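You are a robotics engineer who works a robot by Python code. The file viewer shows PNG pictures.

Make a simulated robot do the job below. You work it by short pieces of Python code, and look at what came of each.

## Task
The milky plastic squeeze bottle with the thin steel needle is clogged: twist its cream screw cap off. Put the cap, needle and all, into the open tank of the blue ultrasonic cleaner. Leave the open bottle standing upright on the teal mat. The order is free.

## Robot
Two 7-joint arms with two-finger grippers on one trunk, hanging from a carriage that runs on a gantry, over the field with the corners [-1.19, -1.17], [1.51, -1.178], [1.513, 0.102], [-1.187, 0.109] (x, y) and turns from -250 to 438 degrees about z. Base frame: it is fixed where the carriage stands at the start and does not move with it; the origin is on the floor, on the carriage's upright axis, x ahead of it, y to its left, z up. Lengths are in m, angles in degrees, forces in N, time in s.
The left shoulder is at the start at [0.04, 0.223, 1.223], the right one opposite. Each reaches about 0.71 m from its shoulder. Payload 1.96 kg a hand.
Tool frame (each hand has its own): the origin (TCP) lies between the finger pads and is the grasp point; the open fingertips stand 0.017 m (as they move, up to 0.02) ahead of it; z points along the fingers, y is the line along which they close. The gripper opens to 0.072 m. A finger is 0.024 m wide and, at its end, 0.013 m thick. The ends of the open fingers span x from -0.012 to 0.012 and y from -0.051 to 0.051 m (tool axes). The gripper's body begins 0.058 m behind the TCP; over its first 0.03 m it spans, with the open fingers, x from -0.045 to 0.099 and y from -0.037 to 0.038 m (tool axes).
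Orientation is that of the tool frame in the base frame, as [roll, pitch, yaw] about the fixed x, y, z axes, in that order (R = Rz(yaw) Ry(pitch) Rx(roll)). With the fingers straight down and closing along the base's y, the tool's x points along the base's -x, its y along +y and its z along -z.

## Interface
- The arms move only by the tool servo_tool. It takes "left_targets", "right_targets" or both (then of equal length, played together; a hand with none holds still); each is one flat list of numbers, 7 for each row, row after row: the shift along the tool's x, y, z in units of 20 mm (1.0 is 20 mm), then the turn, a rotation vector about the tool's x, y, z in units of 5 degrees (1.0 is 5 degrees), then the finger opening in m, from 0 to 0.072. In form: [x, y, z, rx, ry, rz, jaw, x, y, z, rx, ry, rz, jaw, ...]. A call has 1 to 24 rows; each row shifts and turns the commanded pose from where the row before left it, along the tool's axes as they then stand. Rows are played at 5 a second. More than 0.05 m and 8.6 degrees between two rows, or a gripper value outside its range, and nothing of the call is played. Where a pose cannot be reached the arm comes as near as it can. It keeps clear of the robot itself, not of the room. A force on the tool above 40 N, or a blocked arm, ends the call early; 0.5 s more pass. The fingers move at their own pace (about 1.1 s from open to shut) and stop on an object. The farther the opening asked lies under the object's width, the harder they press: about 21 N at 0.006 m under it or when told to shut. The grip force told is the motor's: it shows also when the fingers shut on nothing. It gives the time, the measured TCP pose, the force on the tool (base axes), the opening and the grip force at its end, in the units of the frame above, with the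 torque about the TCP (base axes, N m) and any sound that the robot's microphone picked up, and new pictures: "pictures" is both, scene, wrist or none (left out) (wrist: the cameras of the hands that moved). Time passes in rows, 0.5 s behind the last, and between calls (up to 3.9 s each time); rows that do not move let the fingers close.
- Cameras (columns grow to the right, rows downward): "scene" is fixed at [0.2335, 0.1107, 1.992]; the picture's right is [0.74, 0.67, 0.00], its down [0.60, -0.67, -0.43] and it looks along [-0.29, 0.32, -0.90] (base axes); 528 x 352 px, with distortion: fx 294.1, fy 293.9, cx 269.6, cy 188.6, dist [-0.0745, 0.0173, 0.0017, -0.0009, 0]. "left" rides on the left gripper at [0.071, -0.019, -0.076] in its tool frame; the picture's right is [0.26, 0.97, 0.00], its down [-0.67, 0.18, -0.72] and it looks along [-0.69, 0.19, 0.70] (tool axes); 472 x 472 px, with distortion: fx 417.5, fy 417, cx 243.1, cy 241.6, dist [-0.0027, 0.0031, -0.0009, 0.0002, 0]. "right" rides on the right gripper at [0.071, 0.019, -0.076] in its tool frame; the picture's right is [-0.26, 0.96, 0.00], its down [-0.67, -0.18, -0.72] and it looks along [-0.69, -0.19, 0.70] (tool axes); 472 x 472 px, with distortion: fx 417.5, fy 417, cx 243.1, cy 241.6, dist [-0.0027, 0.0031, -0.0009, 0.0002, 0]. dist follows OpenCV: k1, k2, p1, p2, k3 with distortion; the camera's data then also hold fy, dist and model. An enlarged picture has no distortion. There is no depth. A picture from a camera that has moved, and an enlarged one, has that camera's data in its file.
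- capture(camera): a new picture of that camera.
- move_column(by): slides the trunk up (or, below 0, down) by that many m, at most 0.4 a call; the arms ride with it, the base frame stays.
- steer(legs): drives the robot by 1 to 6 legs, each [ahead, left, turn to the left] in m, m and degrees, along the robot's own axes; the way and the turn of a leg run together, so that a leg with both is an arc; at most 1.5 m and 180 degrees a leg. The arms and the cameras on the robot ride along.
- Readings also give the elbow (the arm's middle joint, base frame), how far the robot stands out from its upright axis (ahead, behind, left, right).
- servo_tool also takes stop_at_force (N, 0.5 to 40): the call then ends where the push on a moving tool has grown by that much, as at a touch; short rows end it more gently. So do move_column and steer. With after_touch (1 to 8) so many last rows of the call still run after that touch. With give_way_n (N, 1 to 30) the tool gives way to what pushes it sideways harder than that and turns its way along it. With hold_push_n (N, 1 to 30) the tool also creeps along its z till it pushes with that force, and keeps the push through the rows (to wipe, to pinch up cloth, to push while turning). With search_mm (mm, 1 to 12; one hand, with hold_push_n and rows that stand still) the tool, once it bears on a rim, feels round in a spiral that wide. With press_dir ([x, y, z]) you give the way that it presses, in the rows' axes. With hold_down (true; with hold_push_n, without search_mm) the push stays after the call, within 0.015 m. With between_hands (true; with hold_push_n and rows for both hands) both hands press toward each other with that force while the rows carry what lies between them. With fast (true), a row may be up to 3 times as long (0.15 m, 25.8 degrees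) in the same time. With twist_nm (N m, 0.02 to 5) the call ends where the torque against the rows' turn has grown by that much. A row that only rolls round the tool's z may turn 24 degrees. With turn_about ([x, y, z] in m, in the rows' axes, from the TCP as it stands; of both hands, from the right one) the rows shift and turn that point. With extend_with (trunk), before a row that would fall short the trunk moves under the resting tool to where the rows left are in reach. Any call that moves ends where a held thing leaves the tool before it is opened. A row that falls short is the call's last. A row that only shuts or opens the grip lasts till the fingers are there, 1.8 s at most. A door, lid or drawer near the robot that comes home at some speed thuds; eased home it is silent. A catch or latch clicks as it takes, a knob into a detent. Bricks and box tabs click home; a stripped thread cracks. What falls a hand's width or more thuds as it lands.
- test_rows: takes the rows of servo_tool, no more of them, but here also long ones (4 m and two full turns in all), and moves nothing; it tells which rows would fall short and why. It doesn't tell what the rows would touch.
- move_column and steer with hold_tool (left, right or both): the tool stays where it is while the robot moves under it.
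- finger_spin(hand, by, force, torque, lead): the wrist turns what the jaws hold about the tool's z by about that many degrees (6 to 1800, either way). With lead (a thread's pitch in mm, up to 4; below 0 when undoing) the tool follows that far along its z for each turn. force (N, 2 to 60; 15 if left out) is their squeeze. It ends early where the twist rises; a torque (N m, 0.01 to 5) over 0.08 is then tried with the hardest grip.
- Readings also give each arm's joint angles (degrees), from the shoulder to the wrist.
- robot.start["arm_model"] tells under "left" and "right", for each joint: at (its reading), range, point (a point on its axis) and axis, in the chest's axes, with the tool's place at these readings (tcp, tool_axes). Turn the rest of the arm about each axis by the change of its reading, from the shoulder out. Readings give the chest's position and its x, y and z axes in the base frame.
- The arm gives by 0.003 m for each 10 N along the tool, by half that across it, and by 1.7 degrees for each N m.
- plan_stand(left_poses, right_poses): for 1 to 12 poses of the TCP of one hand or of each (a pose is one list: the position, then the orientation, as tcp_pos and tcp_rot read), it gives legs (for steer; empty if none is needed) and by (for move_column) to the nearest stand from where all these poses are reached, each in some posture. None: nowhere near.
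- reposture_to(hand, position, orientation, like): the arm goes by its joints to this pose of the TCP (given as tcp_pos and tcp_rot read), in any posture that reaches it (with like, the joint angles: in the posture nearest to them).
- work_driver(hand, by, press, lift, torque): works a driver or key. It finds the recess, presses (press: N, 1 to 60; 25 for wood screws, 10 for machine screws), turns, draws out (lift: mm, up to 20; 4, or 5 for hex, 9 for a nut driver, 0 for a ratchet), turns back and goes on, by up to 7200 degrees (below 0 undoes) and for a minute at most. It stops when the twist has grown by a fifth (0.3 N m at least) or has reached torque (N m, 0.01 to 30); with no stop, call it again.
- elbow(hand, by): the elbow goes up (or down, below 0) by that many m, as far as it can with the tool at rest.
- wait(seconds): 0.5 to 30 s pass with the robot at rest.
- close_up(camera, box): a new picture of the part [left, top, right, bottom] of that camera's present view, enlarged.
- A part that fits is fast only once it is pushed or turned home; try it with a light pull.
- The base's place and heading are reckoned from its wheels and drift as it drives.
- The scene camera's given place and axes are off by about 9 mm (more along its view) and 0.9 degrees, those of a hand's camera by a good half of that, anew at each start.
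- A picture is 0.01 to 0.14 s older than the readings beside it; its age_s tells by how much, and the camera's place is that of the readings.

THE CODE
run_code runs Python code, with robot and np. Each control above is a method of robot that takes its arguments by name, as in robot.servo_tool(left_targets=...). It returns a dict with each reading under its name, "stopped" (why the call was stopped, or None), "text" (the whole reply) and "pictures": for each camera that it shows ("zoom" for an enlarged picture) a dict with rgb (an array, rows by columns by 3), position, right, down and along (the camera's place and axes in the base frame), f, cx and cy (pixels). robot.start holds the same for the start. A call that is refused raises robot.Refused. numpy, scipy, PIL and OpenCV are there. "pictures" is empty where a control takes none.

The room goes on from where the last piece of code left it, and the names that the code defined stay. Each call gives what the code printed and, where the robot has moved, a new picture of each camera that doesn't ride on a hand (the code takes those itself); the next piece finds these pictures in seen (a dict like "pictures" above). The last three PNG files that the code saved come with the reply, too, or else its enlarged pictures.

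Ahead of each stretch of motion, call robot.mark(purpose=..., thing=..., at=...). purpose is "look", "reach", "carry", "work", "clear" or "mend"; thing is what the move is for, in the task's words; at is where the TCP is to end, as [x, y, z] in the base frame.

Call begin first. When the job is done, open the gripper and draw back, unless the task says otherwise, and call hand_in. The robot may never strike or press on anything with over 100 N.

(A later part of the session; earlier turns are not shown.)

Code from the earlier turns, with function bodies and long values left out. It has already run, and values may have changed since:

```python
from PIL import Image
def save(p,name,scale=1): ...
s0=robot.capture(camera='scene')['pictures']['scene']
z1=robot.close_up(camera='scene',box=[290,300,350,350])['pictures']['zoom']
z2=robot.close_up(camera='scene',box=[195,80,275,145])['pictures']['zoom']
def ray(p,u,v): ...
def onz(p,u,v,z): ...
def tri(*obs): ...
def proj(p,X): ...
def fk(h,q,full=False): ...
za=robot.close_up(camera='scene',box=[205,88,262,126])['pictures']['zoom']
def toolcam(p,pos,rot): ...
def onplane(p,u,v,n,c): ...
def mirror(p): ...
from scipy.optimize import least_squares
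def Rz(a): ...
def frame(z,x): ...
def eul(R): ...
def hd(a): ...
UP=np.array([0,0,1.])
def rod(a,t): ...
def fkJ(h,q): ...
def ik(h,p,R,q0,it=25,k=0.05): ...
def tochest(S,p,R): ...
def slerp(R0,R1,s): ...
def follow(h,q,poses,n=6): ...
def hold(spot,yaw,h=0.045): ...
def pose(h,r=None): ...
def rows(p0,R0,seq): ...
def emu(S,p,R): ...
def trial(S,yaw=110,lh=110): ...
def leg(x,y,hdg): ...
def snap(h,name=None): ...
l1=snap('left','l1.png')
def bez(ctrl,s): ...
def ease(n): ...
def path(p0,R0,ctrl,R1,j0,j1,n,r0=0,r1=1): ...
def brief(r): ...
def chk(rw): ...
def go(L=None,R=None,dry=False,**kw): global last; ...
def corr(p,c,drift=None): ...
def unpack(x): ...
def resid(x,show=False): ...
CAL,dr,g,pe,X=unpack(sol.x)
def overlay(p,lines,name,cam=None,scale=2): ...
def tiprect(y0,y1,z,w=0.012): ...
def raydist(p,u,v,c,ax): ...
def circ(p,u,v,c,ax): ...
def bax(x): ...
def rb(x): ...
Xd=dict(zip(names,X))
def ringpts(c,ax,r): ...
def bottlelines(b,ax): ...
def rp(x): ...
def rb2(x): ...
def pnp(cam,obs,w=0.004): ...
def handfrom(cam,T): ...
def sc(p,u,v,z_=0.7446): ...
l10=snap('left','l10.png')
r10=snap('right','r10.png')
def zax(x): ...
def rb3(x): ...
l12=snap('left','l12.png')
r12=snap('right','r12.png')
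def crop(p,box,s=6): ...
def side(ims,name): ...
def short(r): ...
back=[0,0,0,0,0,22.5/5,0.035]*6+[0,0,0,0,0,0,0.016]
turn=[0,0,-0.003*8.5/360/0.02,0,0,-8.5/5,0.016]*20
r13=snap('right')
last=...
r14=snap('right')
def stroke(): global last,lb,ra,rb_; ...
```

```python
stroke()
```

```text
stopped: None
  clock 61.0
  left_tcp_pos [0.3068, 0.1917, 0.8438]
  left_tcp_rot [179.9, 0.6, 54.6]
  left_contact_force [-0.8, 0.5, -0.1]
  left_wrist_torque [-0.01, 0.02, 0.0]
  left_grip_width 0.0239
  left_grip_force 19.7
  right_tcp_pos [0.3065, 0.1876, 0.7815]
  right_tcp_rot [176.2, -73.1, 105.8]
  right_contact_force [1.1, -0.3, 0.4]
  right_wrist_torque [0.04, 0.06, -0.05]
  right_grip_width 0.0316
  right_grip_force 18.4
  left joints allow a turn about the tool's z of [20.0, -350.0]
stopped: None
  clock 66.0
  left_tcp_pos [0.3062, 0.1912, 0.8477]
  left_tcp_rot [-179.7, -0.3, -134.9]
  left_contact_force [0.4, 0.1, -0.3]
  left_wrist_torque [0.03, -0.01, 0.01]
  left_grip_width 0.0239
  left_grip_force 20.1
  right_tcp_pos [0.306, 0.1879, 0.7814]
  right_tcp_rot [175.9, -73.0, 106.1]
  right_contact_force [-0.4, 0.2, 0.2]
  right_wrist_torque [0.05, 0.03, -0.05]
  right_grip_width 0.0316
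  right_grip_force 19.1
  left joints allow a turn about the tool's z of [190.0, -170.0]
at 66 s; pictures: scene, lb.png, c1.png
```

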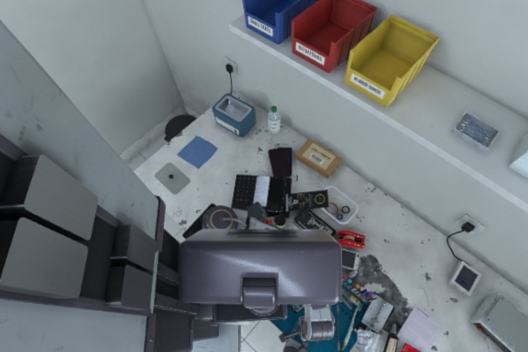

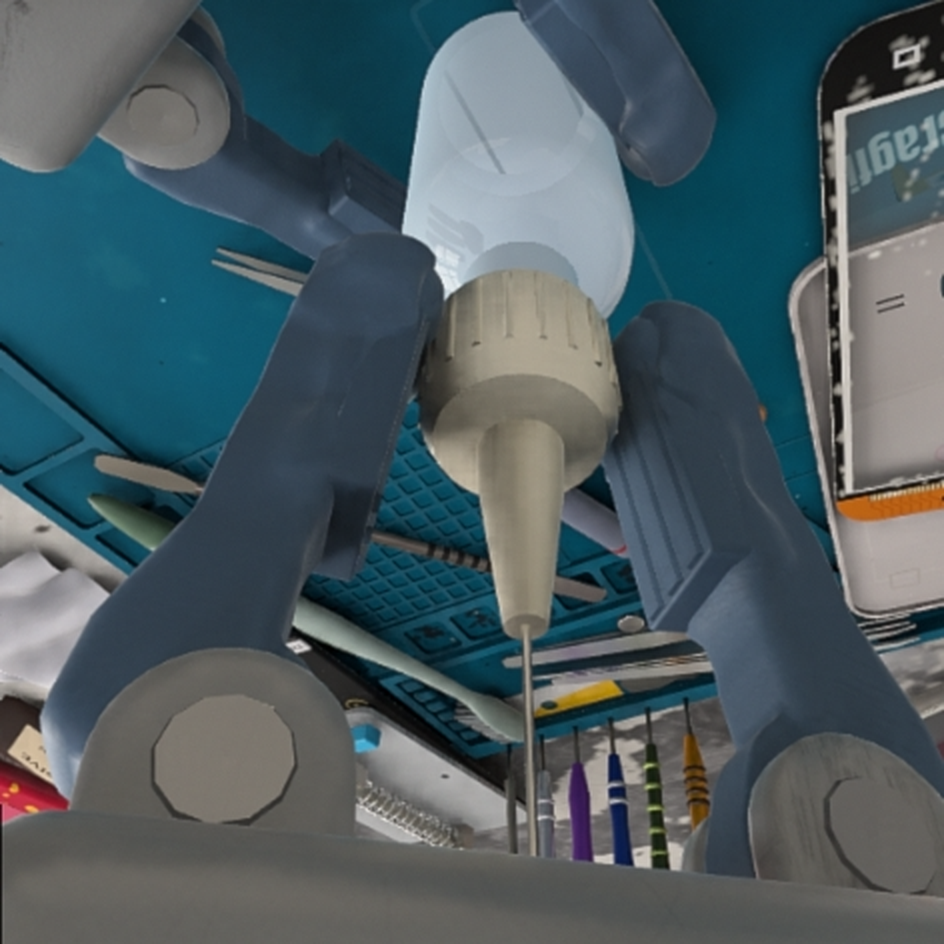

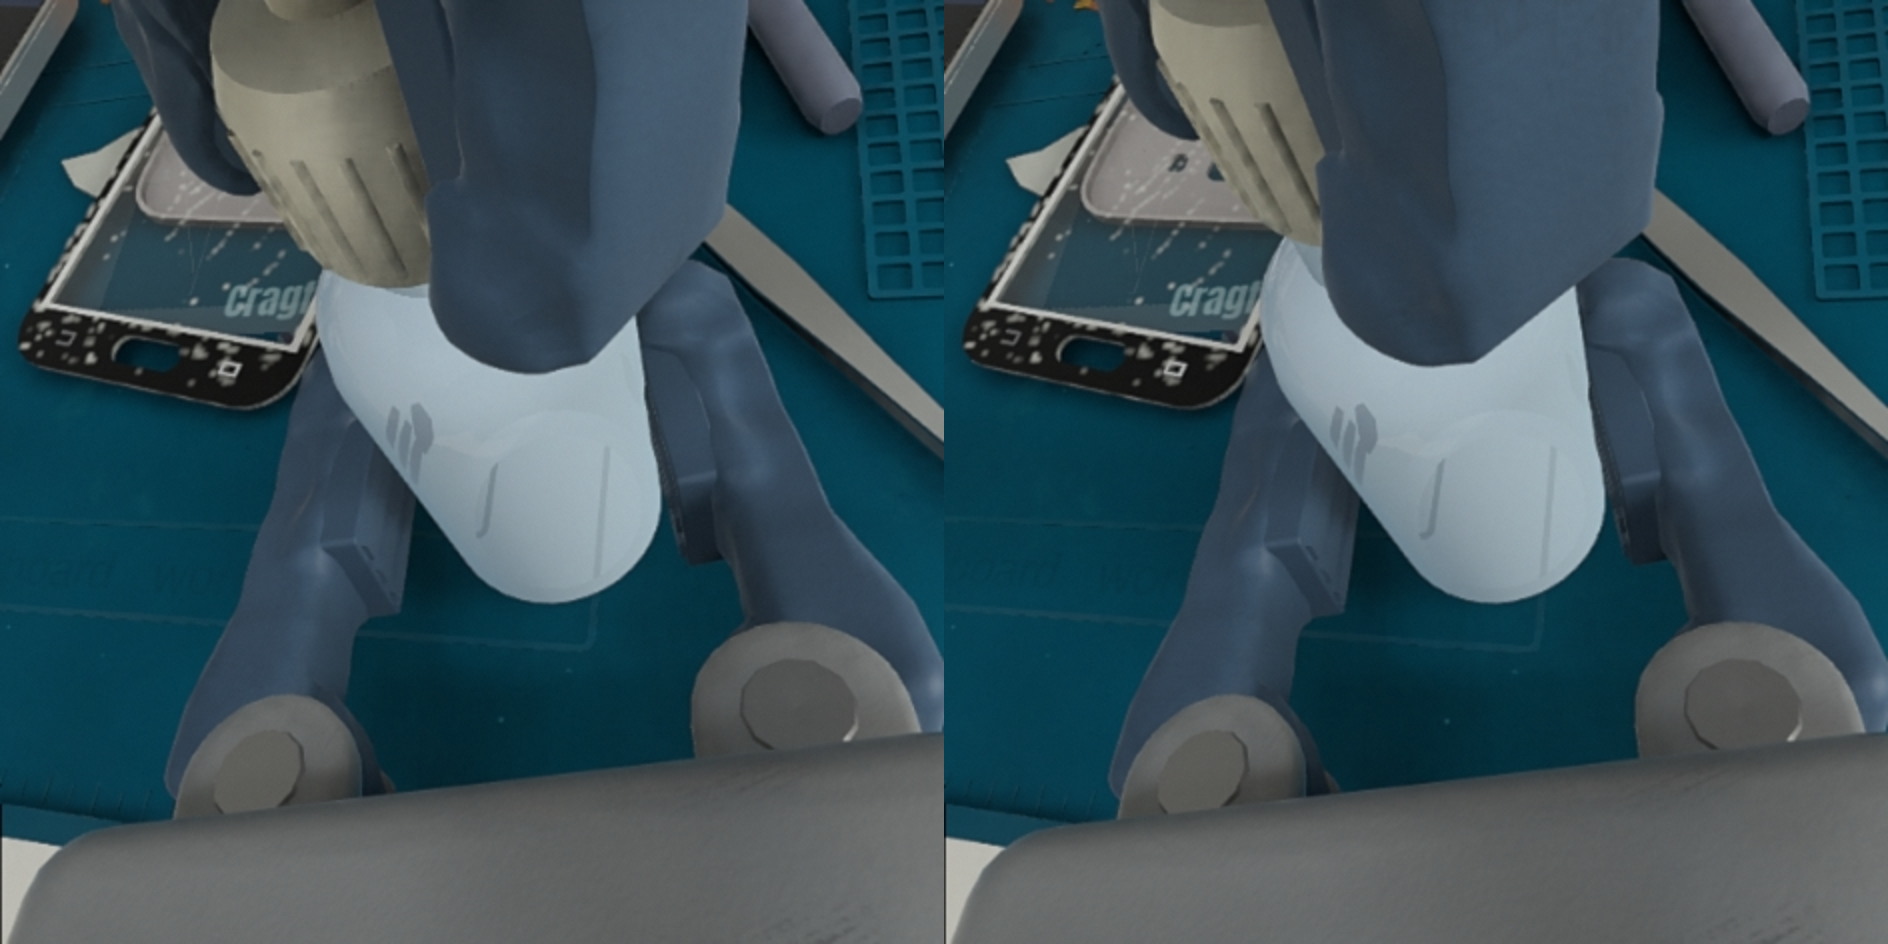

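```python
c1=corr(l1,CAL['left'])
obs=[(z1,u/2,v/2,Xd[n]+[-0.002,0.002,0.003]) for n,(u,v) in dict(tweez=(497,604),speck=(564,650),twb=(495,122),pin=(561,173),spud2=(767,69)).items()]
obs+=[(s0,865/2.5,524/2.5,onz(c1,579/2,368/2,0.751)),(s0,850/2.5,541/2.5,onz(c1,545/2,317/2,0.751)),(s0,966/2.5,603/2.5,onz(c1,303/2,480/2,0.746)),(s0,926/2.5,472/2.5,onz(c1,628/2,535/2,0.746))]
def fs(c):
    r=[ (onz(corr(p,c),u,v,X_[2])-X_)[:2]/0.003 for p,u,v,X_ in obs]
    r.append([(onz(corr(s0,c),325/2.5,438/2.5,0.746)[1]-0.153)/0.008])
    return np.r_[np.concatenate(r),c[:3]/[0.007,0.007,0.015],c[3:]/np.radians(0.8)]
s=least_squares(fs,np.zeros(6),x_scale=0.001);CS=s.x;print(CS,s.fun.round(1))
ca=corr(za,CS);c2=corr(z2,CS)
print('base',onz(c2,610/2,625/2,0.746),[onz(c2,585/2,485/2,z_) for z_ in(0.85,0.86)])
ZR=0.857
E={'far':[(500,216),(760,371)],'near':[(300,391),(570,558)],'left':[(275,326),(380,216)],'right':[(785,442),(680,557)]}
for k in E: print(k,[onz(ca,u/2,v/2,ZR) for u,v in E[k]])
for z_ in(0.81,0.8,0.79): print(z_,'floor far',onz(ca,600/2,392/2,z_),'left',onz(ca,385/2,368/2,z_))
print('fluid bottle',onz(c2,950/2,535/2,0.746),onz(c2,946/2,305/2,0.9))
print('shelf',onz(corr(s0,CS),575/2.5,62/2.5,1.43))
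```

```text
[-0.0017  0.      0.0272  0.0075 -0.0071  0.0183] [ 0.  -0.   0.1 -0.1  0.4 -0.4  0.4 -0.3  0.2 -0.5  0.8  0.6 -0.1  0.6
  1.4  0.7 -3.  -1.1  1.5 -0.2  0.   1.8  0.5 -0.5  1.3]
base [-0.4723  0.6782  0.746 ] [array([-0.4736,  0.6782,  0.85  ]), array([-0.4674,  0.6732,  0.86  ])]
far [array([-0.6084,  0.7609,  0.857 ]), array([-0.517 ,  0.7674,  0.857 ])]
near [array([-0.6064,  0.6821,  0.857 ]), array([-0.5119,  0.6887,  0.857 ])]
left [array([-0.6276,  0.6936,  0.857 ]), array([-0.6334,  0.7395,  0.857 ])]
right [array([-0.4953,  0.754 ,  0.857 ]), array([-0.49  ,  0.7078,  0.857 ])]
0.81 floor far [-0.5773  0.7603  0.81  ] left [-0.6293  0.7273  0.81  ]
0.8 floor far [-0.5843  0.7659  0.8   ] left [-0.6367  0.7326  0.8   ]
0.79 floor far [-0.5912  0.7714  0.79  ] left [-0.644   0.7378  0.79  ]
fluid bottle [-0.3839  0.8232  0.746 ] [-0.3897  0.8273  0.9   ]
shelf [-0.3853  0.6302  1.43  ]
at 66 s; pictures: none, as the robot has not moved
```

```python
TC=np.array([-0.563,0.726,0.853]);ta=hd(5.5)
def laypose(sgn,t=55,dz=-0.018,fw=0.03):
    t=np.radians(t);R=frame(sgn*ta*np.sin(t)-UP*np.cos(t),UP);return TC+sgn*fw*ta+[0,0,dz],R
qL=np.array(last['left_joint angles'])
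for sgn in(-1,1):
    p,R=laypose(sgn);out=[]
    for hz in(1.222,1.1):
      for hg in(-20,0,20,45):
        for x in np.arange(-1.0,-0.15,0.12):
            S=(x,0.095,hg,hz);pc_,Rc_=tochest(S,p,R)
            j6=pc_-0.173*Rc_[:,2]
            if np.linalg.norm(j6-[0.04,0.223,0])>0.53: continue
            o=follow('left',qL,[(np.array([0.3,0.25,-0.25]),frame(-UP,hd(180 if sgn<0 else 100))),(pc_+[0,0,0.1],slerp(frame(-UP,Rc_[:,0]),Rc_,0.5)),(pc_,Rc_)],n=4)
            if o[-1][1]<0.002: out.append((round(o[-1][2]),np.round(S,2),o[-1][0].round(),Rz(hg)@o[-1][3][3]+[x,0.095,hz],round(o[1][1],3)))
    out.sort(key=lambda v:-v[0]);print(sgn)
    for v in out[:6]+[v for v in out if v[1][3]>1.2][:5]: print(v)
```

```text
-1
(43, array([-0.28,  0.1 ,  0.  ,  1.1 ]), array([  87.,  104.,  -16.,   47.,   41.,  -28., -122.]), array([-0.3099,  0.5692,  1.0773]), np.float64(0.15))
(40, array([ -0.52,   0.1 , -20.  ,   1.1 ]), array([  65.,  100.,    3.,   59.,   44.,  -41., -106.]), array([-0.3667,  0.5495,  1.0932]), np.float64(0.12))
(35, array([-0.16,  0.1 , 20.  ,  1.1 ]), array([  26.,   85.,   33.,   37.,   29.,  -35., -116.]), array([-0.2902,  0.5591,  1.0539]), np.float64(0.137))
(33, array([-0.28,  0.1 , 45.  ,  1.1 ]), array([  91.,   36.,  -19.,   50.,   51.,  -42., -113.]), array([-0.3771,  0.5399,  1.0778]), np.float64(0.0))
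(32, array([-0.64,  0.1 , 20.  ,  1.1 ]), array([ 82.,  25., -30.,  39.,  47., -83., -93.]), array([-0.5101,  0.5112,  1.0458]), np.float64(0.0))
(32, array([-0.16,  0.1 , 45.  ,  1.1 ]), array([  80.,   52.,  -17.,   34.,   43.,  -42., -120.]), array([-0.3328,  0.5336,  1.0468]), np.float64(0.22))
(21, array([-0.52,  0.1 , 20.  ,  1.22]), array([ 55.,  38.,  -7.,  23.,  42., -70., -88.]), array([-0.4729,  0.5218,  1.0814]), np.float64(0.079))
(20, array([-0.4 ,  0.1 , 20.  ,  1.22]), array([  44.,   51.,   20.,   22.,   56.,  -48., -110.]), array([-0.41  ,  0.5363,  1.0799]), np.float64(0.119))
(19, array([-0.52,  0.1 ,  0.  ,  1.22]), array([  27.,   58.,   37.,   21.,   55.,  -56., -106.]), array([-0.4312,  0.5302,  1.0766]), np.float64(0.06))
(15, array([-0.28,  0.1 , 20.  ,  1.22]), array([  21.,   59.,   30.,   17.,   35.,  -48., -102.]), array([-0.3623,  0.5309,  1.0757]), np.float64(0.054))
1
(16, array([-0.64,  0.1 , 45.  ,  1.22]), array([  57.,   18.,  -86.,   18.,  -27.,   65., -138.]), array([-0.7047,  0.4978,  1.09  ]), np.float64(0.093))
(16, array([-0.64,  0.1 , 45.  ,  1.22]), array([  57.,   18.,  -86.,   18.,  -27.,   65., -138.]), array([-0.7047,  0.4978,  1.09  ]), np.float64(0.093))
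at 66 s; pictures: none, as the robot has not moved
```

```python
def curS(): return (*last['chest position'][:2],np.degrees(np.arctan2(last['chest axes'][0][1],last['chest axes'][0][0])),last['chest position'][2])
def emu2(S,p,R,j=0.016):
    p_,R_=tochest(S,np.array(p,float),R);C=curS();return Rz(C[2])@p_+[C[0],C[1],C[3]],Rz(C[2])@R_,j
pl,Rl=pose('left');play,Rlay=laypose(-1)
for S2 in[(-0.42,0.095,30,1.12),(-0.36,0.095,45,1.1),(-0.5,0.095,20,1.12),(-0.46,0.095,20,1.222)]:
    trav=emu2((*S2[:3],1.222),[-0.53,0.60,1.07],Rlay)
    seq=[(pl+[0,0,0.06],Rl,0.016),trav,emu2(S2,play+[0.02,0,0.1],Rlay),emu2(S2,play,Rlay),emu2(S2,play+[0.05,0,0.12],Rlay)]
    print(S2,trav[0],robot.test_rows(left_targets=rows(pl,Rl,seq))['text'])
    o=follow('left',qL,[tochest(curS(),p,R) for p,R,j in seq])
    for x in o[1:4]: print('   ',x[0].round(),round(x[1],3),round(x[2]))
```

```text
(-0.42, 0.095, 30, 1.12) [-0.1603  0.4887  1.0712] every row is in reach
    [139.  25. -18. 112.  68. -39. -90.] 0.0 16
    [ 113.   29.  -35.   75.   47.  -50. -102.] 0.0 37
    [ 94.  35. -27.  65.  39. -48. -92.] 0.0 45
(-0.36, 0.095, 45, 1.1) [-0.0933  0.5342  1.0712] every row is in reach
    [132.  14. -11. 105.  65. -40. -95.] 0.0 19
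    [ 108.   17.  -34.   65.   47.  -57. -109.] 0.0 37
    [ 92.  22. -29.  56.  39. -54. -97.] 0.0 45
(-0.5, 0.095, 20, 1.12) [-0.164   0.4744  1.0712] every row is in reach
    [139.  27. -20. 109.  68. -45. -88.] 0.0 16
    [114.  32. -38.  76.  47. -55. -99.] 0.0 37
    [ 95.  39. -27.  67.  39. -52. -88.] 0.0 45
(-0.46, 0.095, 20, 1.222) [-0.2003  0.4575  1.0712] every row is in reach
    [144.  31. -26. 115.  68. -39. -88.] 0.0 16
    [ 96.  43. -25.  67.  43. -48. -91.] 0.0 41
    [ 64.  44. -11.  43.  30. -55. -80.] 0.0 41
at 66 s; pictures: scene
```

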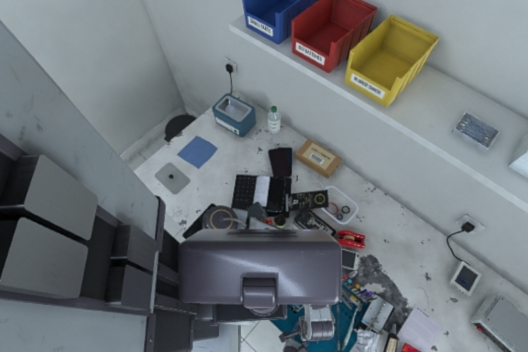

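```python
S2=(-0.48,0.095,20,1.222)
pt,Rt,_=emu2(S2,[-0.50,0.615,1.02],Rlay)
up=-Rl[:,2]
seq=[(pl+up*d,Rl,0.016) for d in(0.003,0.009,0.018)]
p0=seq[-1][0];n=19
for i in range(1,n+1):
    t=i/n;s_=0.5*t+0.5*(3*t*t-2*t**3)
    seq.append((bez([p0,p0+[0,0,0.10],[0.1,0.36,1.02],pt],s_),slerp(Rl,Rt,float(np.clip((s_-0.12)/0.88,0,1))),0.016))
robot.mark(purpose='carry',thing='cream screw cap',at=[float(v) for v in play])
go(L=seq)
l15=snap('left','l15.png');r15=snap('right','r15.png')
```

```text
[(22, np.float64(0.047), np.float64(4.2))] every row is in reach
stopped: None
clock: 71.0
left_tcp_pos: [-0.1556, 0.4912, 1.0239]
left_tcp_rot: [179.9, -55.1, -149.6]
left_contact_force: [0.4, 0.1, -0.6]
left_wrist_torque: [-0.03, -0.03, -0.01]
left_grip_width: 0.0239
left_grip_force: 20.5
left_joint angles: [127.0, 30.3, -14.7, 100.6, 66.6, -44.5, -85.4]
left_elbow: [-0.0136, 0.4479, 1.333]
right_tcp_pos: [0.3063, 0.1879, 0.7814]
right_tcp_rot: [175.9, -73.0, 106.0]
right_contact_force: [0.6, -0.1, -0.7]
right_wrist_torque: [0.0, 0.02, -0.01]
right_grip_width: 0.0316
right_grip_force: 19.7
right_joint angles: [35.8, 34.7, 56.0, 84.7, -48.7, -4.1, 48.3]
right_elbow: [0.4376, -0.1076, 1.03]
left joints allow a turn about the tool's z of: [130.0, -260.0]
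trunk travel left (down, up): [-0.546, 0.294]
robot x, y, heading: [0.071, 0.0271, 45.2]
stands out: [0.383, 0.094, 0.522, 0.427]
chest position: [0.0757, 0.0288, 1.2237]
chest axes: [[0.7088, 0.7055, 0.0], [-0.7055, 0.7088, 0.0], [0.0, 0.0, 1.0]]
at 71 s; pictures: scene, l15.png, r15.png
```

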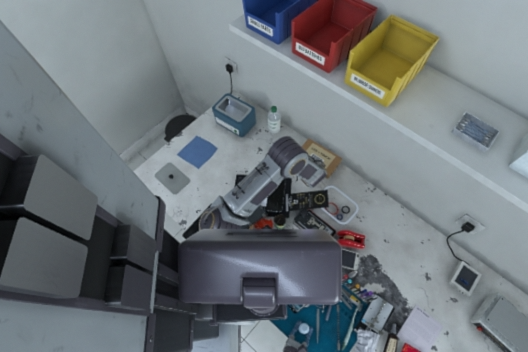

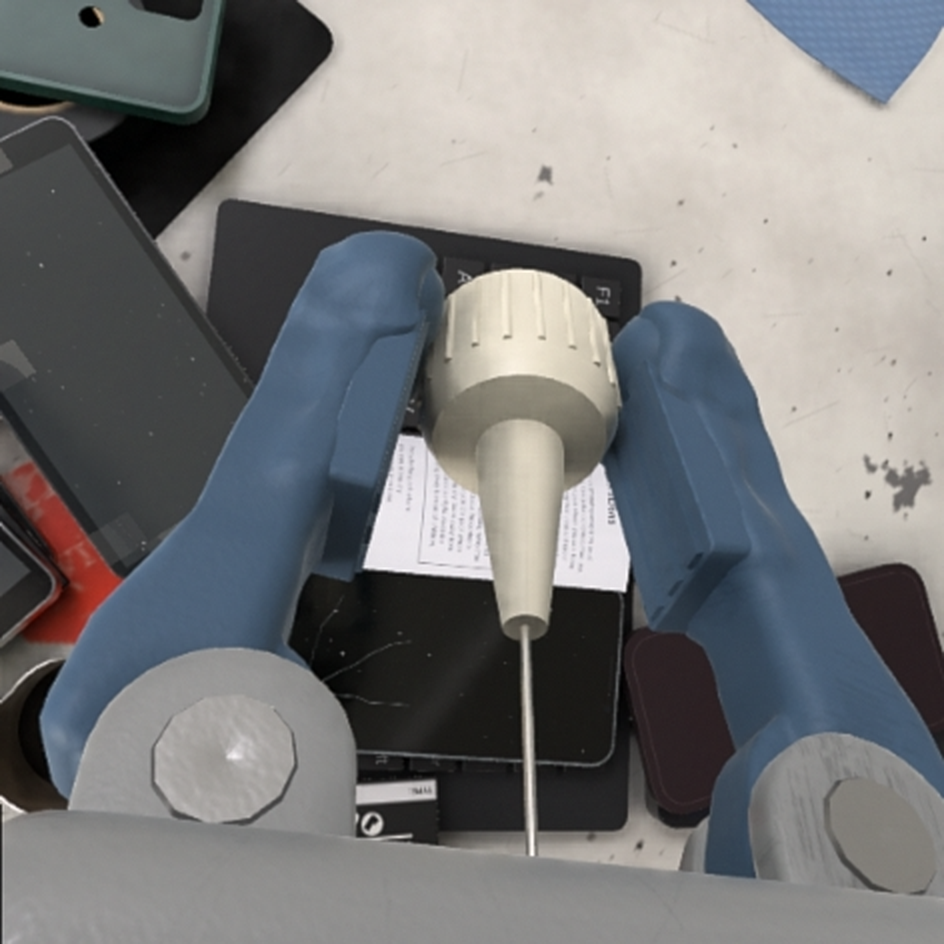

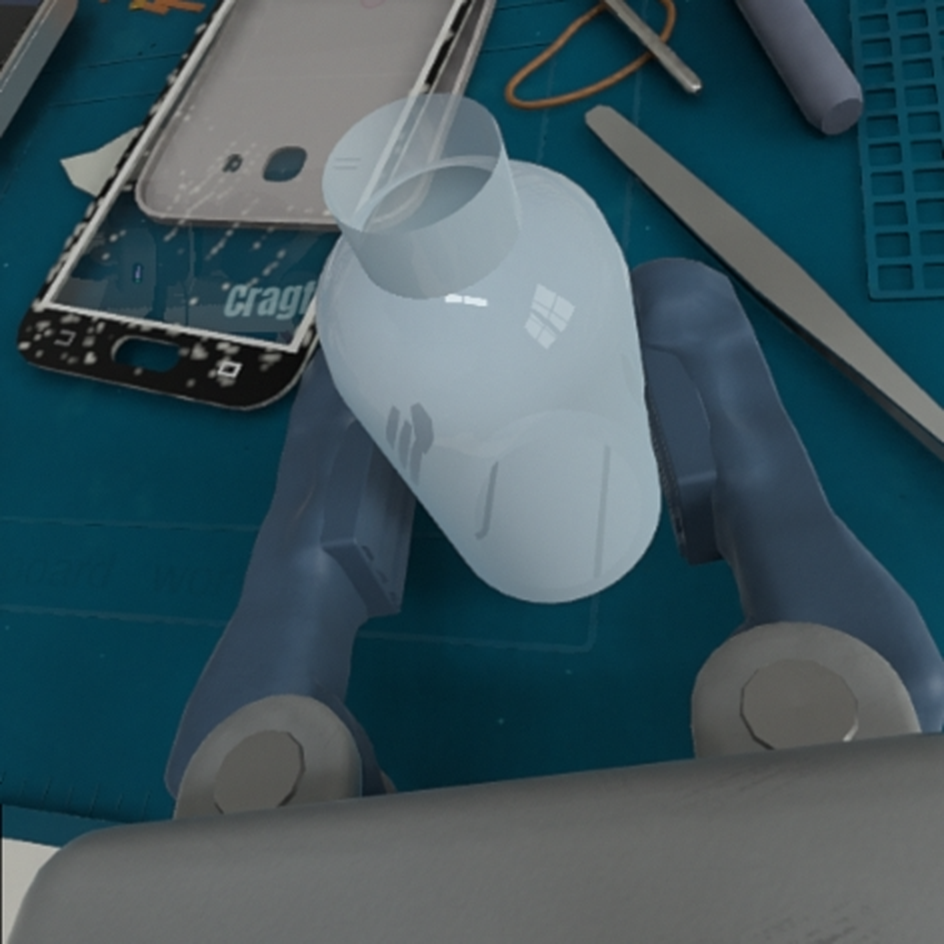

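```python
pr,Rr=pose('right');pe_=np.array([0.327,0.085,0.88])
robot.mark(purpose='clear',thing='squeeze bottle',at=[float(v) for v in pe_])
go(R=[(pr,Rr,0.058)]+path(pr,Rr,[pr-0.07*Rr[:,2],pe_],Rr,0.058,0.066,8))
r16=snap('right','r16.png')
z=robot.close_up(camera='scene',box=[265,300,350,352])['pictures']['zoom'];save(z,'z.png',2)
```

```text
[(9, np.float64(0.024), np.float64(0.0))] every row is in reach
stopped: None
clock: 73.8
left_tcp_pos: [-0.1558, 0.4916, 1.0239]
left_tcp_rot: [179.9, -55.3, -149.6]
left_contact_force: [0.0, 0.7, 0.3]
left_wrist_torque: [0.0, 0.03, 0.02]
left_grip_width: 0.0239
left_grip_force: 20.0
left_joint angles: [126.9, 30.3, -14.7, 100.6, 66.6, -44.5, -85.4]
left_elbow: [-0.0136, 0.4479, 1.333]
right_tcp_pos: [0.3281, 0.0856, 0.881]
right_tcp_rot: [175.8, -73.0, 106.1]
right_contact_force: [-0.5, -0.6, 0.1]
right_wrist_torque: [0.0, -0.01, -0.01]
right_grip_width: 0.0666
right_grip_force: 0.0
right_joint angles: [48.7, 64.5, 41.4, 119.9, -48.5, -9.7, 33.7]
right_elbow: [0.4818, -0.2017, 1.1235]
right joints allow a turn about the tool's z of: [140.0, -210.0]
trunk travel left (down, up): [-0.546, 0.294]
robot x, y, heading: [0.071, 0.0271, 45.2]
stands out: [0.383, 0.094, 0.522, 0.523]
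chest position: [0.0756, 0.0288, 1.2236]
chest axes: [[0.7087, 0.7055, 0.0], [-0.7055, 0.7087, 0.0], [0.0, 0.0, 1.0]]
at 74 s; pictures: scene, r16.png, z.png
```

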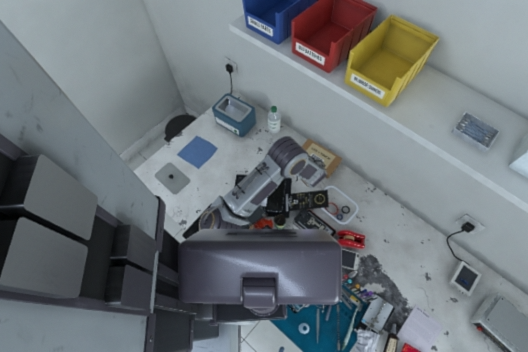

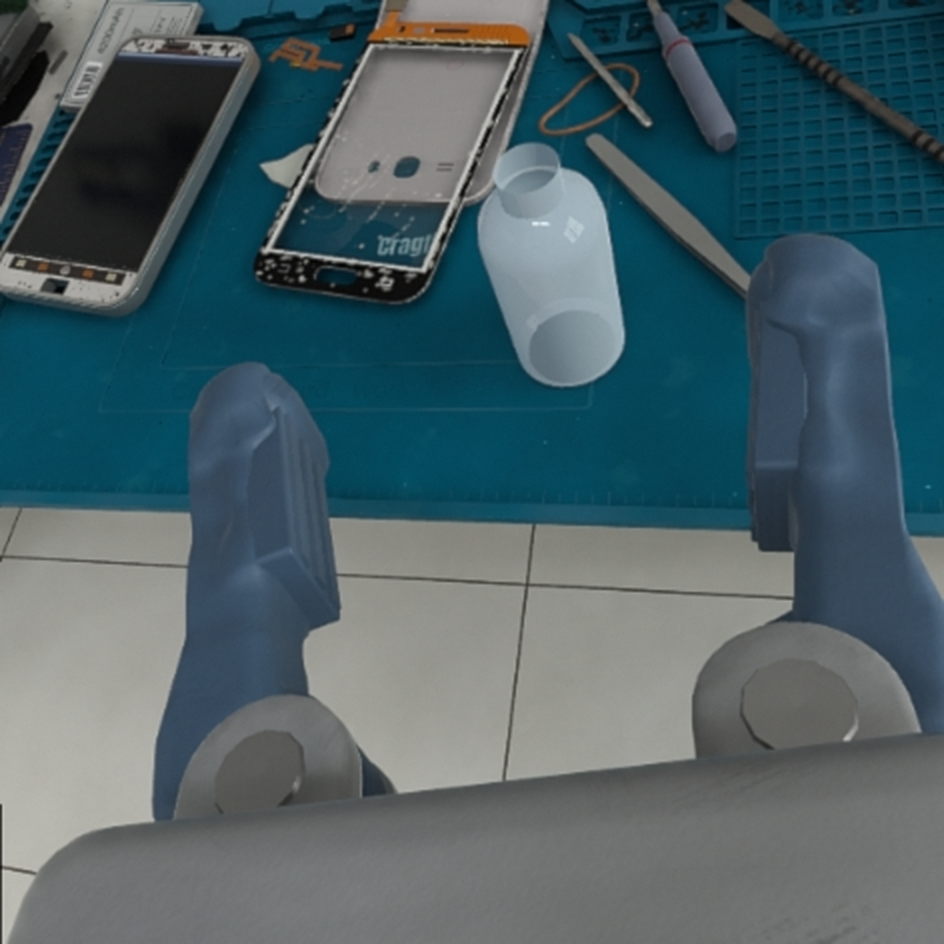

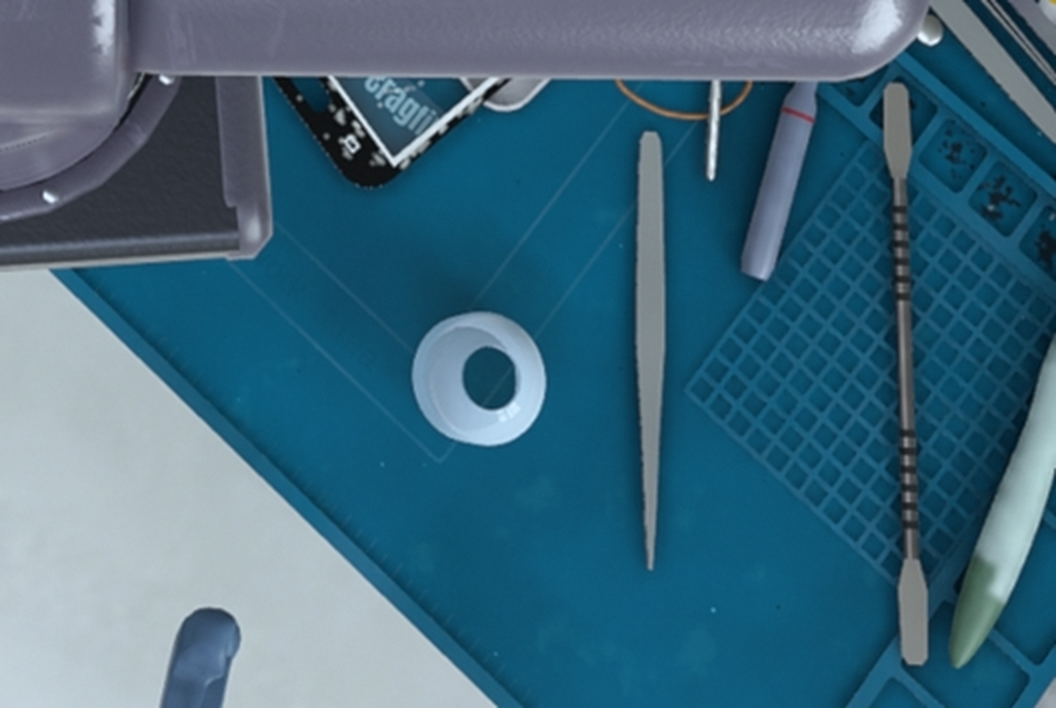

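```python
L=leg(-0.484,0.095,20);print(L)
robot.mark(purpose='carry',thing='cream screw cap',at=[float(v) for v in play])
last=robot.steer(legs=[L]);print(last['stopped']);print(last['text'])
l17=snap('left','l17.png')
```

```text
[-0.43447200719739953, 0.35910778478299854, -25.200000000000003]
None
clock: 77.3
left_tcp_pos: [-0.4912, 0.6202, 1.0244]
left_tcp_rot: [179.9, -55.2, -175.2]
left_contact_force: [0.2, 1.1, 0.2]
left_wrist_torque: [0.01, 0.0, 0.02]
left_grip_width: 0.0239
left_grip_force: 19.8
left_joint angles: [126.9, 30.3, -14.7, 100.6, 66.6, -44.5, -85.4]
left_elbow: [-0.38, 0.5161, 1.3326]
right_tcp_pos: [-0.2302, 0.0426, 0.8811]
right_tcp_rot: [176.0, -73.0, 80.4]
right_contact_force: [0.1, 0.0, -0.8]
right_wrist_torque: [-0.04, 0.0, 0.0]
right_grip_width: 0.0666
right_grip_force: 0.1
right_joint angles: [48.7, 64.5, 41.4, 119.8, -48.5, -9.8, 33.8]
right_elbow: [-0.2181, -0.2815, 1.1208]
trunk travel left (down, up): [-0.546, 0.294]
robot x, y, heading: [-0.4818, 0.1045, 19.1]
stands out: [0.383, 0.094, 0.522, 0.523]
chest position: [-0.4821, 0.1029, 1.2226]
chest axes: [[0.9441, 0.3297, -0.0001], [-0.3297, 0.9441, 0.0001], [0.0001, 0.0, 1.0]]
at 77 s; pictures: scene, l17.png
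```

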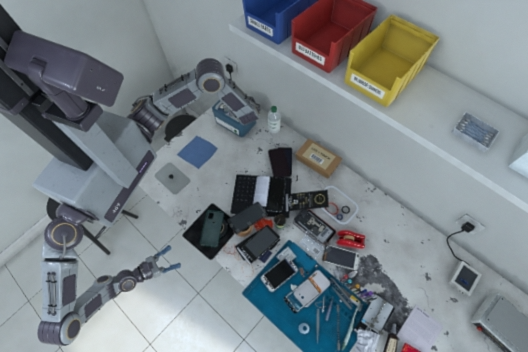

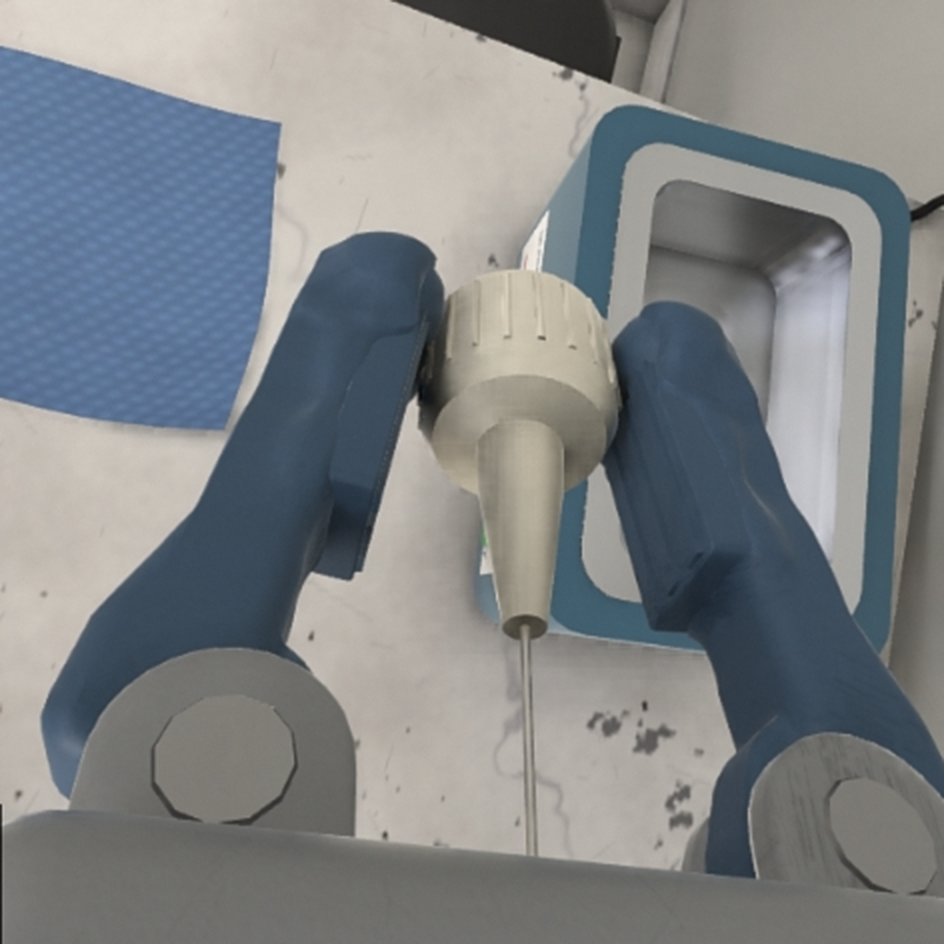

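```python
c17=corr(l17,CAL['left'])
# (cam, u, v, side, ring) ring 0 inner, 1 steel outer
O17=[(c17,654,205,'near',0),(c17,644,295,'near',0),(c17,700,183,'left',0),(c17,820,215,'left',0),(c17,851,260,'far',0),(c17,836,560,'far',0),
(c17,624,180,'near',1),(c17,582,530,'near',1),(c17,685,148,'left',1),(c17,840,190,'left',1),(c17,882,245,'far',1),(c17,862,580,'far',1),(c17,637,603,'right',1)]
Oa=[(ca,u,v,k,0) for k in E for u,v in E[k]]+[(ca,490,166,'far',1),(ca,820,362,'far',1),(ca,240,411,'near',1),(ca,570,614,'near',1),(ca,215,330,'left',1),(ca,365,175,'left',1),(ca,835,450,'right',1),(ca,695,600,'right',1)]
def edge(o,cx,cy,zr,an,L_,W_,m):
    q=Rz(an).T@(onz(o[0],o[1]/2,o[2]/2,zr)-[cx,cy,zr]);e=m*o[4]
    return {'near':q[1]+W_/2+e,'far':q[1]-W_/2-e,'left':q[0]+L_/2+e,'right':q[0]-L_/2-e}[o[3]]
sa=least_squares(lambda x:[edge(o,x[0],x[1],0.853,x[2],x[3],x[4],x[5]) for o in Oa],[-0.56,0.72,5,0.14,0.08,0.01]);print(sa.x,np.abs(sa.fun).max())
sb=least_squares(lambda x:[edge(o,*x,*sa.x[3:]) for o in O17],[-0.56,0.72,0.853,5]);print(sb.x,np.abs(sb.fun).max())
```

```text
[-0.5645  0.7263  4.6485  0.1386  0.0794  0.0129] 0.0014704284099195143
[-0.5804  0.7276  0.8552  5.7465] 0.00118758719289698
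at 77 s; pictures: none, as the robot has not moved
```

```python
TC=np.array([*sb.x[:3]]);ta=hd(5.6)
play,Rlay=laypose(-1,55,-0.02,0.034)
hov,_=laypose(-1,55,0.042,0.015)
pl,Rl=pose('left')
robot.mark(purpose='carry',thing='cream screw cap',at=[float(v) for v in play])
go(L=path(pl,Rl,[hov+[0.02,-0.005,0.07],hov],Rlay,0.016,0.016,11))
l18=snap('left','l18.png')
z=robot.close_up(camera='scene',box=[190,70,290,145])['pictures']['zoom'];save(z,'z.png',2)
```

```text
[(11, np.float64(0.025), np.float64(0.1))] every row is in reach
stopped: None
clock: 80.0
left_tcp_pos: [-0.5963, 0.727, 0.8965]
left_tcp_rot: [179.7, -55.1, -174.4]
left_contact_force: [-0.5, -1.0, 0.4]
left_wrist_torque: [0.01, 0.01, -0.01]
left_grip_width: 0.0239
left_grip_force: 20.5
left_joint angles: [85.4, 45.3, -15.6, 59.3, 44.5, -47.3, -91.1]
left_elbow: [-0.4185, 0.5639, 1.1823]
right_tcp_pos: [-0.2305, 0.0426, 0.8811]
right_tcp_rot: [175.9, -73.0, 80.4]
right_contact_force: [0.1, -0.6, -0.4]
right_wrist_torque: [-0.02, 0.03, 0.0]
right_grip_width: 0.0666
right_grip_force: 0.2
right_joint angles: [48.7, 64.5, 41.4, 119.8, -48.5, -9.8, 33.8]
right_elbow: [-0.2179, -0.282, 1.1241]
left joints allow a turn about the tool's z of: [180.0, -300.0]
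trunk travel left (down, up): [-0.546, 0.294]
robot x, y, heading: [-0.4821, 0.1046, 19.0]
stands out: [0.32, 0.094, 0.657, 0.523]
chest position: [-0.4823, 0.1029, 1.2227]
chest axes: [[0.9441, 0.3296, 0.0], [-0.3296, 0.9441, 0.0], [0.0, 0.0, 1.0]]
at 80 s; pictures: scene, l18.png, z.png
```

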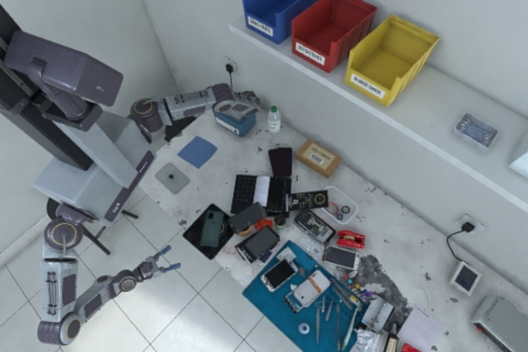

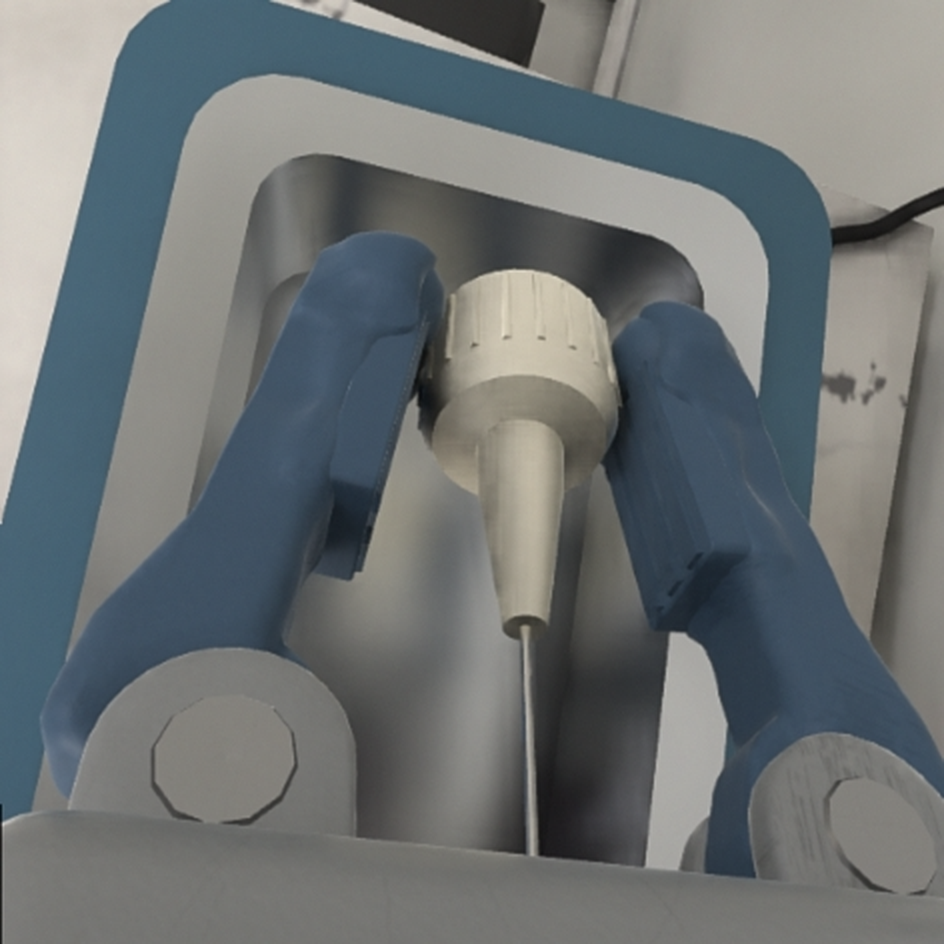

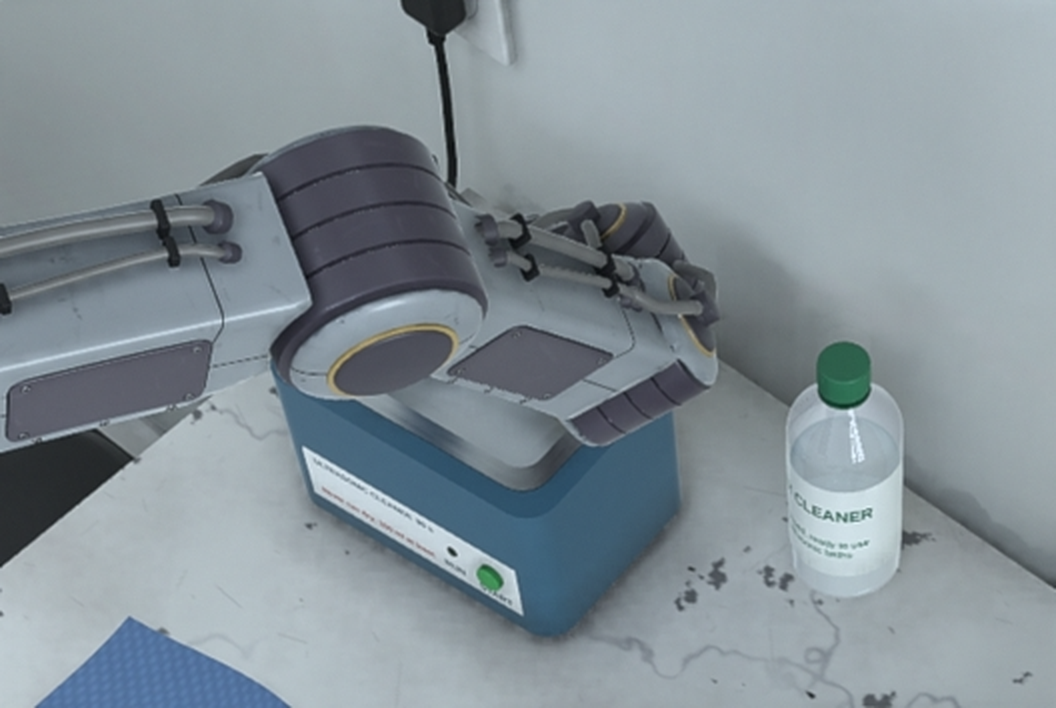

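```python
c18=corr(l18,CAL['left'])
O18=[(c18,249,220,'near',0),(c18,192,500,'near',0),(c18,350,160,'left',0),(c18,640,234,'left',0),(c18,668,645,'far',0),(c18,645,860,'far',0),
(c18,178,170,'near',1),(c18,78,610,'near',1),(c18,320,80,'left',1),(c18,690,181,'left',1),(c18,768,290,'far',1),(c18,759,390,'far',1),(c18,725,760,'far',1)]
s1=least_squares(lambda x:[edge(o,*x,*sa.x[3:]) for o in O18],sb.x);print(s1.x,np.abs(s1.fun).max())
s2=least_squares(lambda x:[edge(o,*x) for o in O18+O17],np.r_[sb.x,sa.x[3:]]);print(s2.x,np.abs(s2.fun).max())
# floor depth: left wall / floor crease in two views
for zf_ in(0.81,0.805,0.8,0.795,0.79):
    f=lambda c,u,v:Rz(s2.x[3]).T@(onz(c,u/2,v/2,zf_)-s2.x[:3])
    print(zf_,'end',f(c17,700,257)[0].round(4),f(c18,305,273)[0].round(4),'far',f(c17,772,340)[1].round(4),f(c18,582,540)[1].round(4),'near',f(c18,258,340)[1].round(4))
for t in(50,55,58):
    p,R=laypose(-1,t,-0.02,0.034);print(t)
    for n,v in dict(capfront=(0.0128,0,0.0235),caplow=(-0.0135,0,0.0235),bumpF=(-0.045,0,-0.053),bumpR=(-0.045,0,-0.088),housF=(-0.025,0,-0.058),housR=(-0.025,0,-0.08),flange=(-0.035,0,-0.1),wrist=(-0.04,0,-0.125),knuckle=(-0.007,0,-0.04)).items():
        print('  ',n,(Rz(5.6).T@(p+R@np.array(v)-TC))[[0,2]])
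```

```text
[-0.579   0.7282  0.855   5.899 ] 0.0003959027800747861
[-0.5798  0.7279  0.855   5.6924  0.1395  0.0801  0.0123] 0.0012176115450533709
0.81 end -0.0672 -0.0651 far 0.0354 0.0376 near -0.0397
0.805 end -0.0699 -0.0671 far 0.0383 0.0393 near -0.0402
0.8 end -0.0726 -0.0691 far 0.0411 0.0409 near -0.0408
0.795 end -0.0753 -0.0711 far 0.044 0.0426 near -0.0413
0.79 end -0.078 -0.0731 far 0.0468 0.0442 near -0.0418
50
   capfront [-0.0602 -0.0253]
   caplow [-0.0433 -0.0454]
   bumpF [ 0.0355 -0.0204]
   bumpR [0.0623 0.0021]
   housF [ 0.0265 -0.0019]
   housR [0.0434 0.0123]
   flange [0.0651 0.0175]
   wrist [0.0875 0.0297]
   knuckle [0.0011 0.0003]
55
   capfront [-0.0606 -0.023 ]
   caplow [-0.0455 -0.0445]
   bumpF [ 0.0352 -0.0265]
   bumpR [ 0.0639 -0.0064]
   housF [ 0.0279 -0.0072]
   housR [0.0459 0.0054]
   flange [0.068  0.0087]
   wrist [0.0913 0.0189]
   knuckle [ 0.0028 -0.0028]
58
   capfront [-0.0607 -0.0216]
   caplow [-0.0468 -0.0439]
   bumpF [ 0.0348 -0.0301]
   bumpR [ 0.0645 -0.0115]
   housF [ 0.0284 -0.0105]
   housR [0.0471 0.0012]
   flange [0.0694 0.0033]
   wrist [0.0932 0.0123]
   knuckle [ 0.0036 -0.0047]
at 80 s; pictures: none, as the robot has not moved
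```

```python
TC=np.array([*s1.x[:3]]);ta=hd(5.8)
play,Rlay=laypose(-1,55,-0.019,0.034)
pl,Rl=pose('left')
robot.mark(purpose='carry',thing='cream screw cap',at=[float(v) for v in play])
go(L=path(pl,Rl,[play+[0,0,0.035],play],Rlay,0.016,0.016,10),stop_at_force=3)
l19=snap('left','l19.png')
```

```text
[(10, np.float64(0.008), np.float64(0.1))] every row is in reach
stopped: None
clock: 83.2
left_tcp_pos: [-0.6112, 0.7233, 0.8359]
left_tcp_rot: [-179.7, -55.0, -174.3]
left_contact_force: [0.2, -0.2, -0.1]
left_wrist_torque: [0.05, 0.0, -0.02]
left_grip_width: 0.0239
left_grip_force: 20.3
left_joint angles: [64.8, 44.6, -8.1, 44.4, 34.7, -53.2, -82.9]
left_elbow: [-0.4361, 0.5494, 1.1195]
right_tcp_pos: [-0.2305, 0.0426, 0.8811]
right_tcp_rot: [175.9, -73.0, 80.4]
right_contact_force: [-0.4, 0.8, -0.6]
right_wrist_torque: [0.0, -0.02, 0.02]
right_grip_width: 0.0666
right_grip_force: 0.0
right_joint angles: [48.7, 64.5, 41.4, 119.8, -48.5, -9.8, 33.8]
right_elbow: [-0.2179, -0.282, 1.1241]
left joints allow a turn about the tool's z of: [170.0, -280.0]
trunk travel left (down, up): [-0.546, 0.294]
robot x, y, heading: [-0.4821, 0.1046, 19.0]
stands out: [0.293, 0.094, 0.659, 0.523]
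chest position: [-0.4823, 0.1029, 1.2227]
chest axes: [[0.9441, 0.3296, 0.0], [-0.3296, 0.9441, 0.0], [0.0, 0.0, 1.0]]
at 83 s; pictures: scene, l19.png
```

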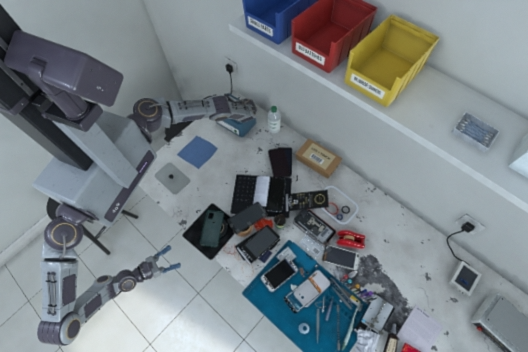

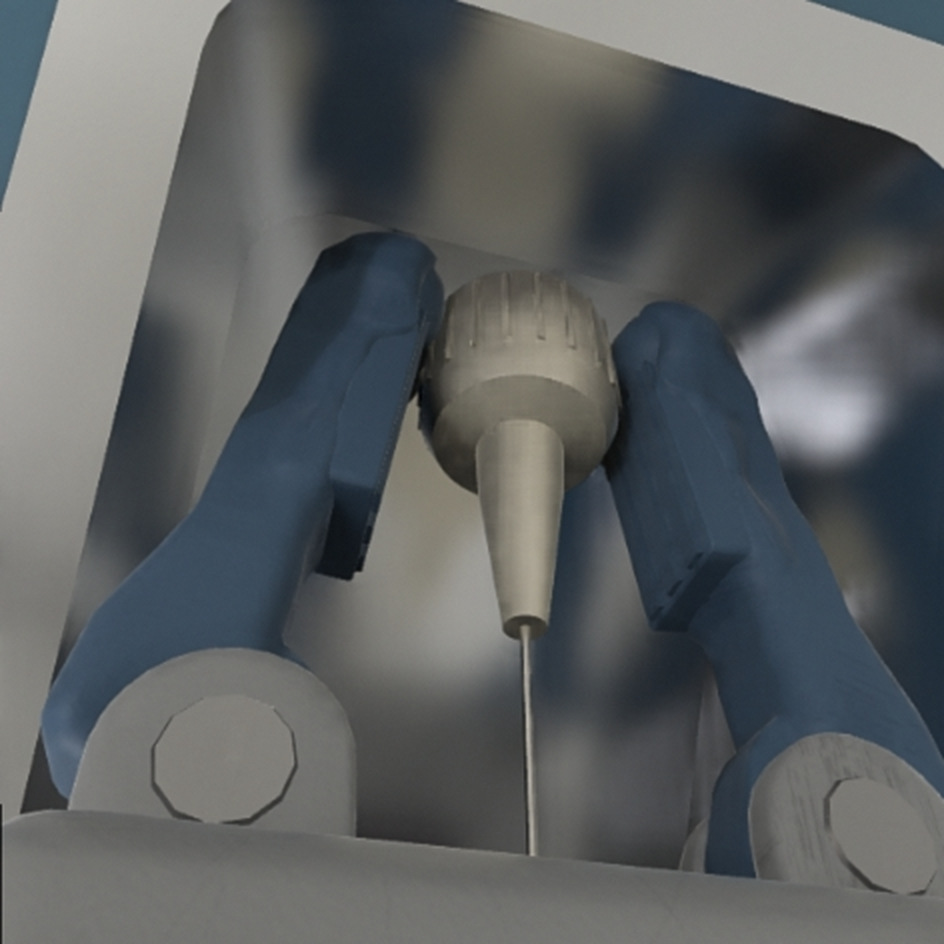

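```python
pl,Rl=pose('left')
out=np.array([-0.555,0.70,0.99])
robot.mark(purpose='clear',thing='cream screw cap',at=[float(v) for v in out])
last=robot.servo_tool(left_targets=[0,0,0,0,0,0,0.034]);short(last)
l20=snap('left','l20.png')
```

```text
stopped: None
  clock 84.0
  left_tcp_pos [-0.6112, 0.7232, 0.8357]
  left_tcp_rot [-179.7, -55.0, -174.3]
  left_contact_force [1.3, 0.1, 0.0]
  left_mean force [0.28, 0.07, 0.02]
  left_wrist_torque [-0.02, 0.01, 0.02]
  left_grip_width 0.0342
  left_grip_force 0.1
  right_tcp_pos [-0.2305, 0.0426, 0.8811]
  right_tcp_rot [176.0, -73.0, 80.4]
  right_contact_force [-0.6, -0.3, -0.9]
  right_mean force [-0.2, 0.25, 0.11]
  right_wrist_torque [-0.01, 0.04, 0.0]
  right_grip_width 0.0666
  right_grip_force 0.0
  left joints allow a turn about the tool's z of [170.0, -280.0]
at 84 s; pictures: scene, l20.png
```

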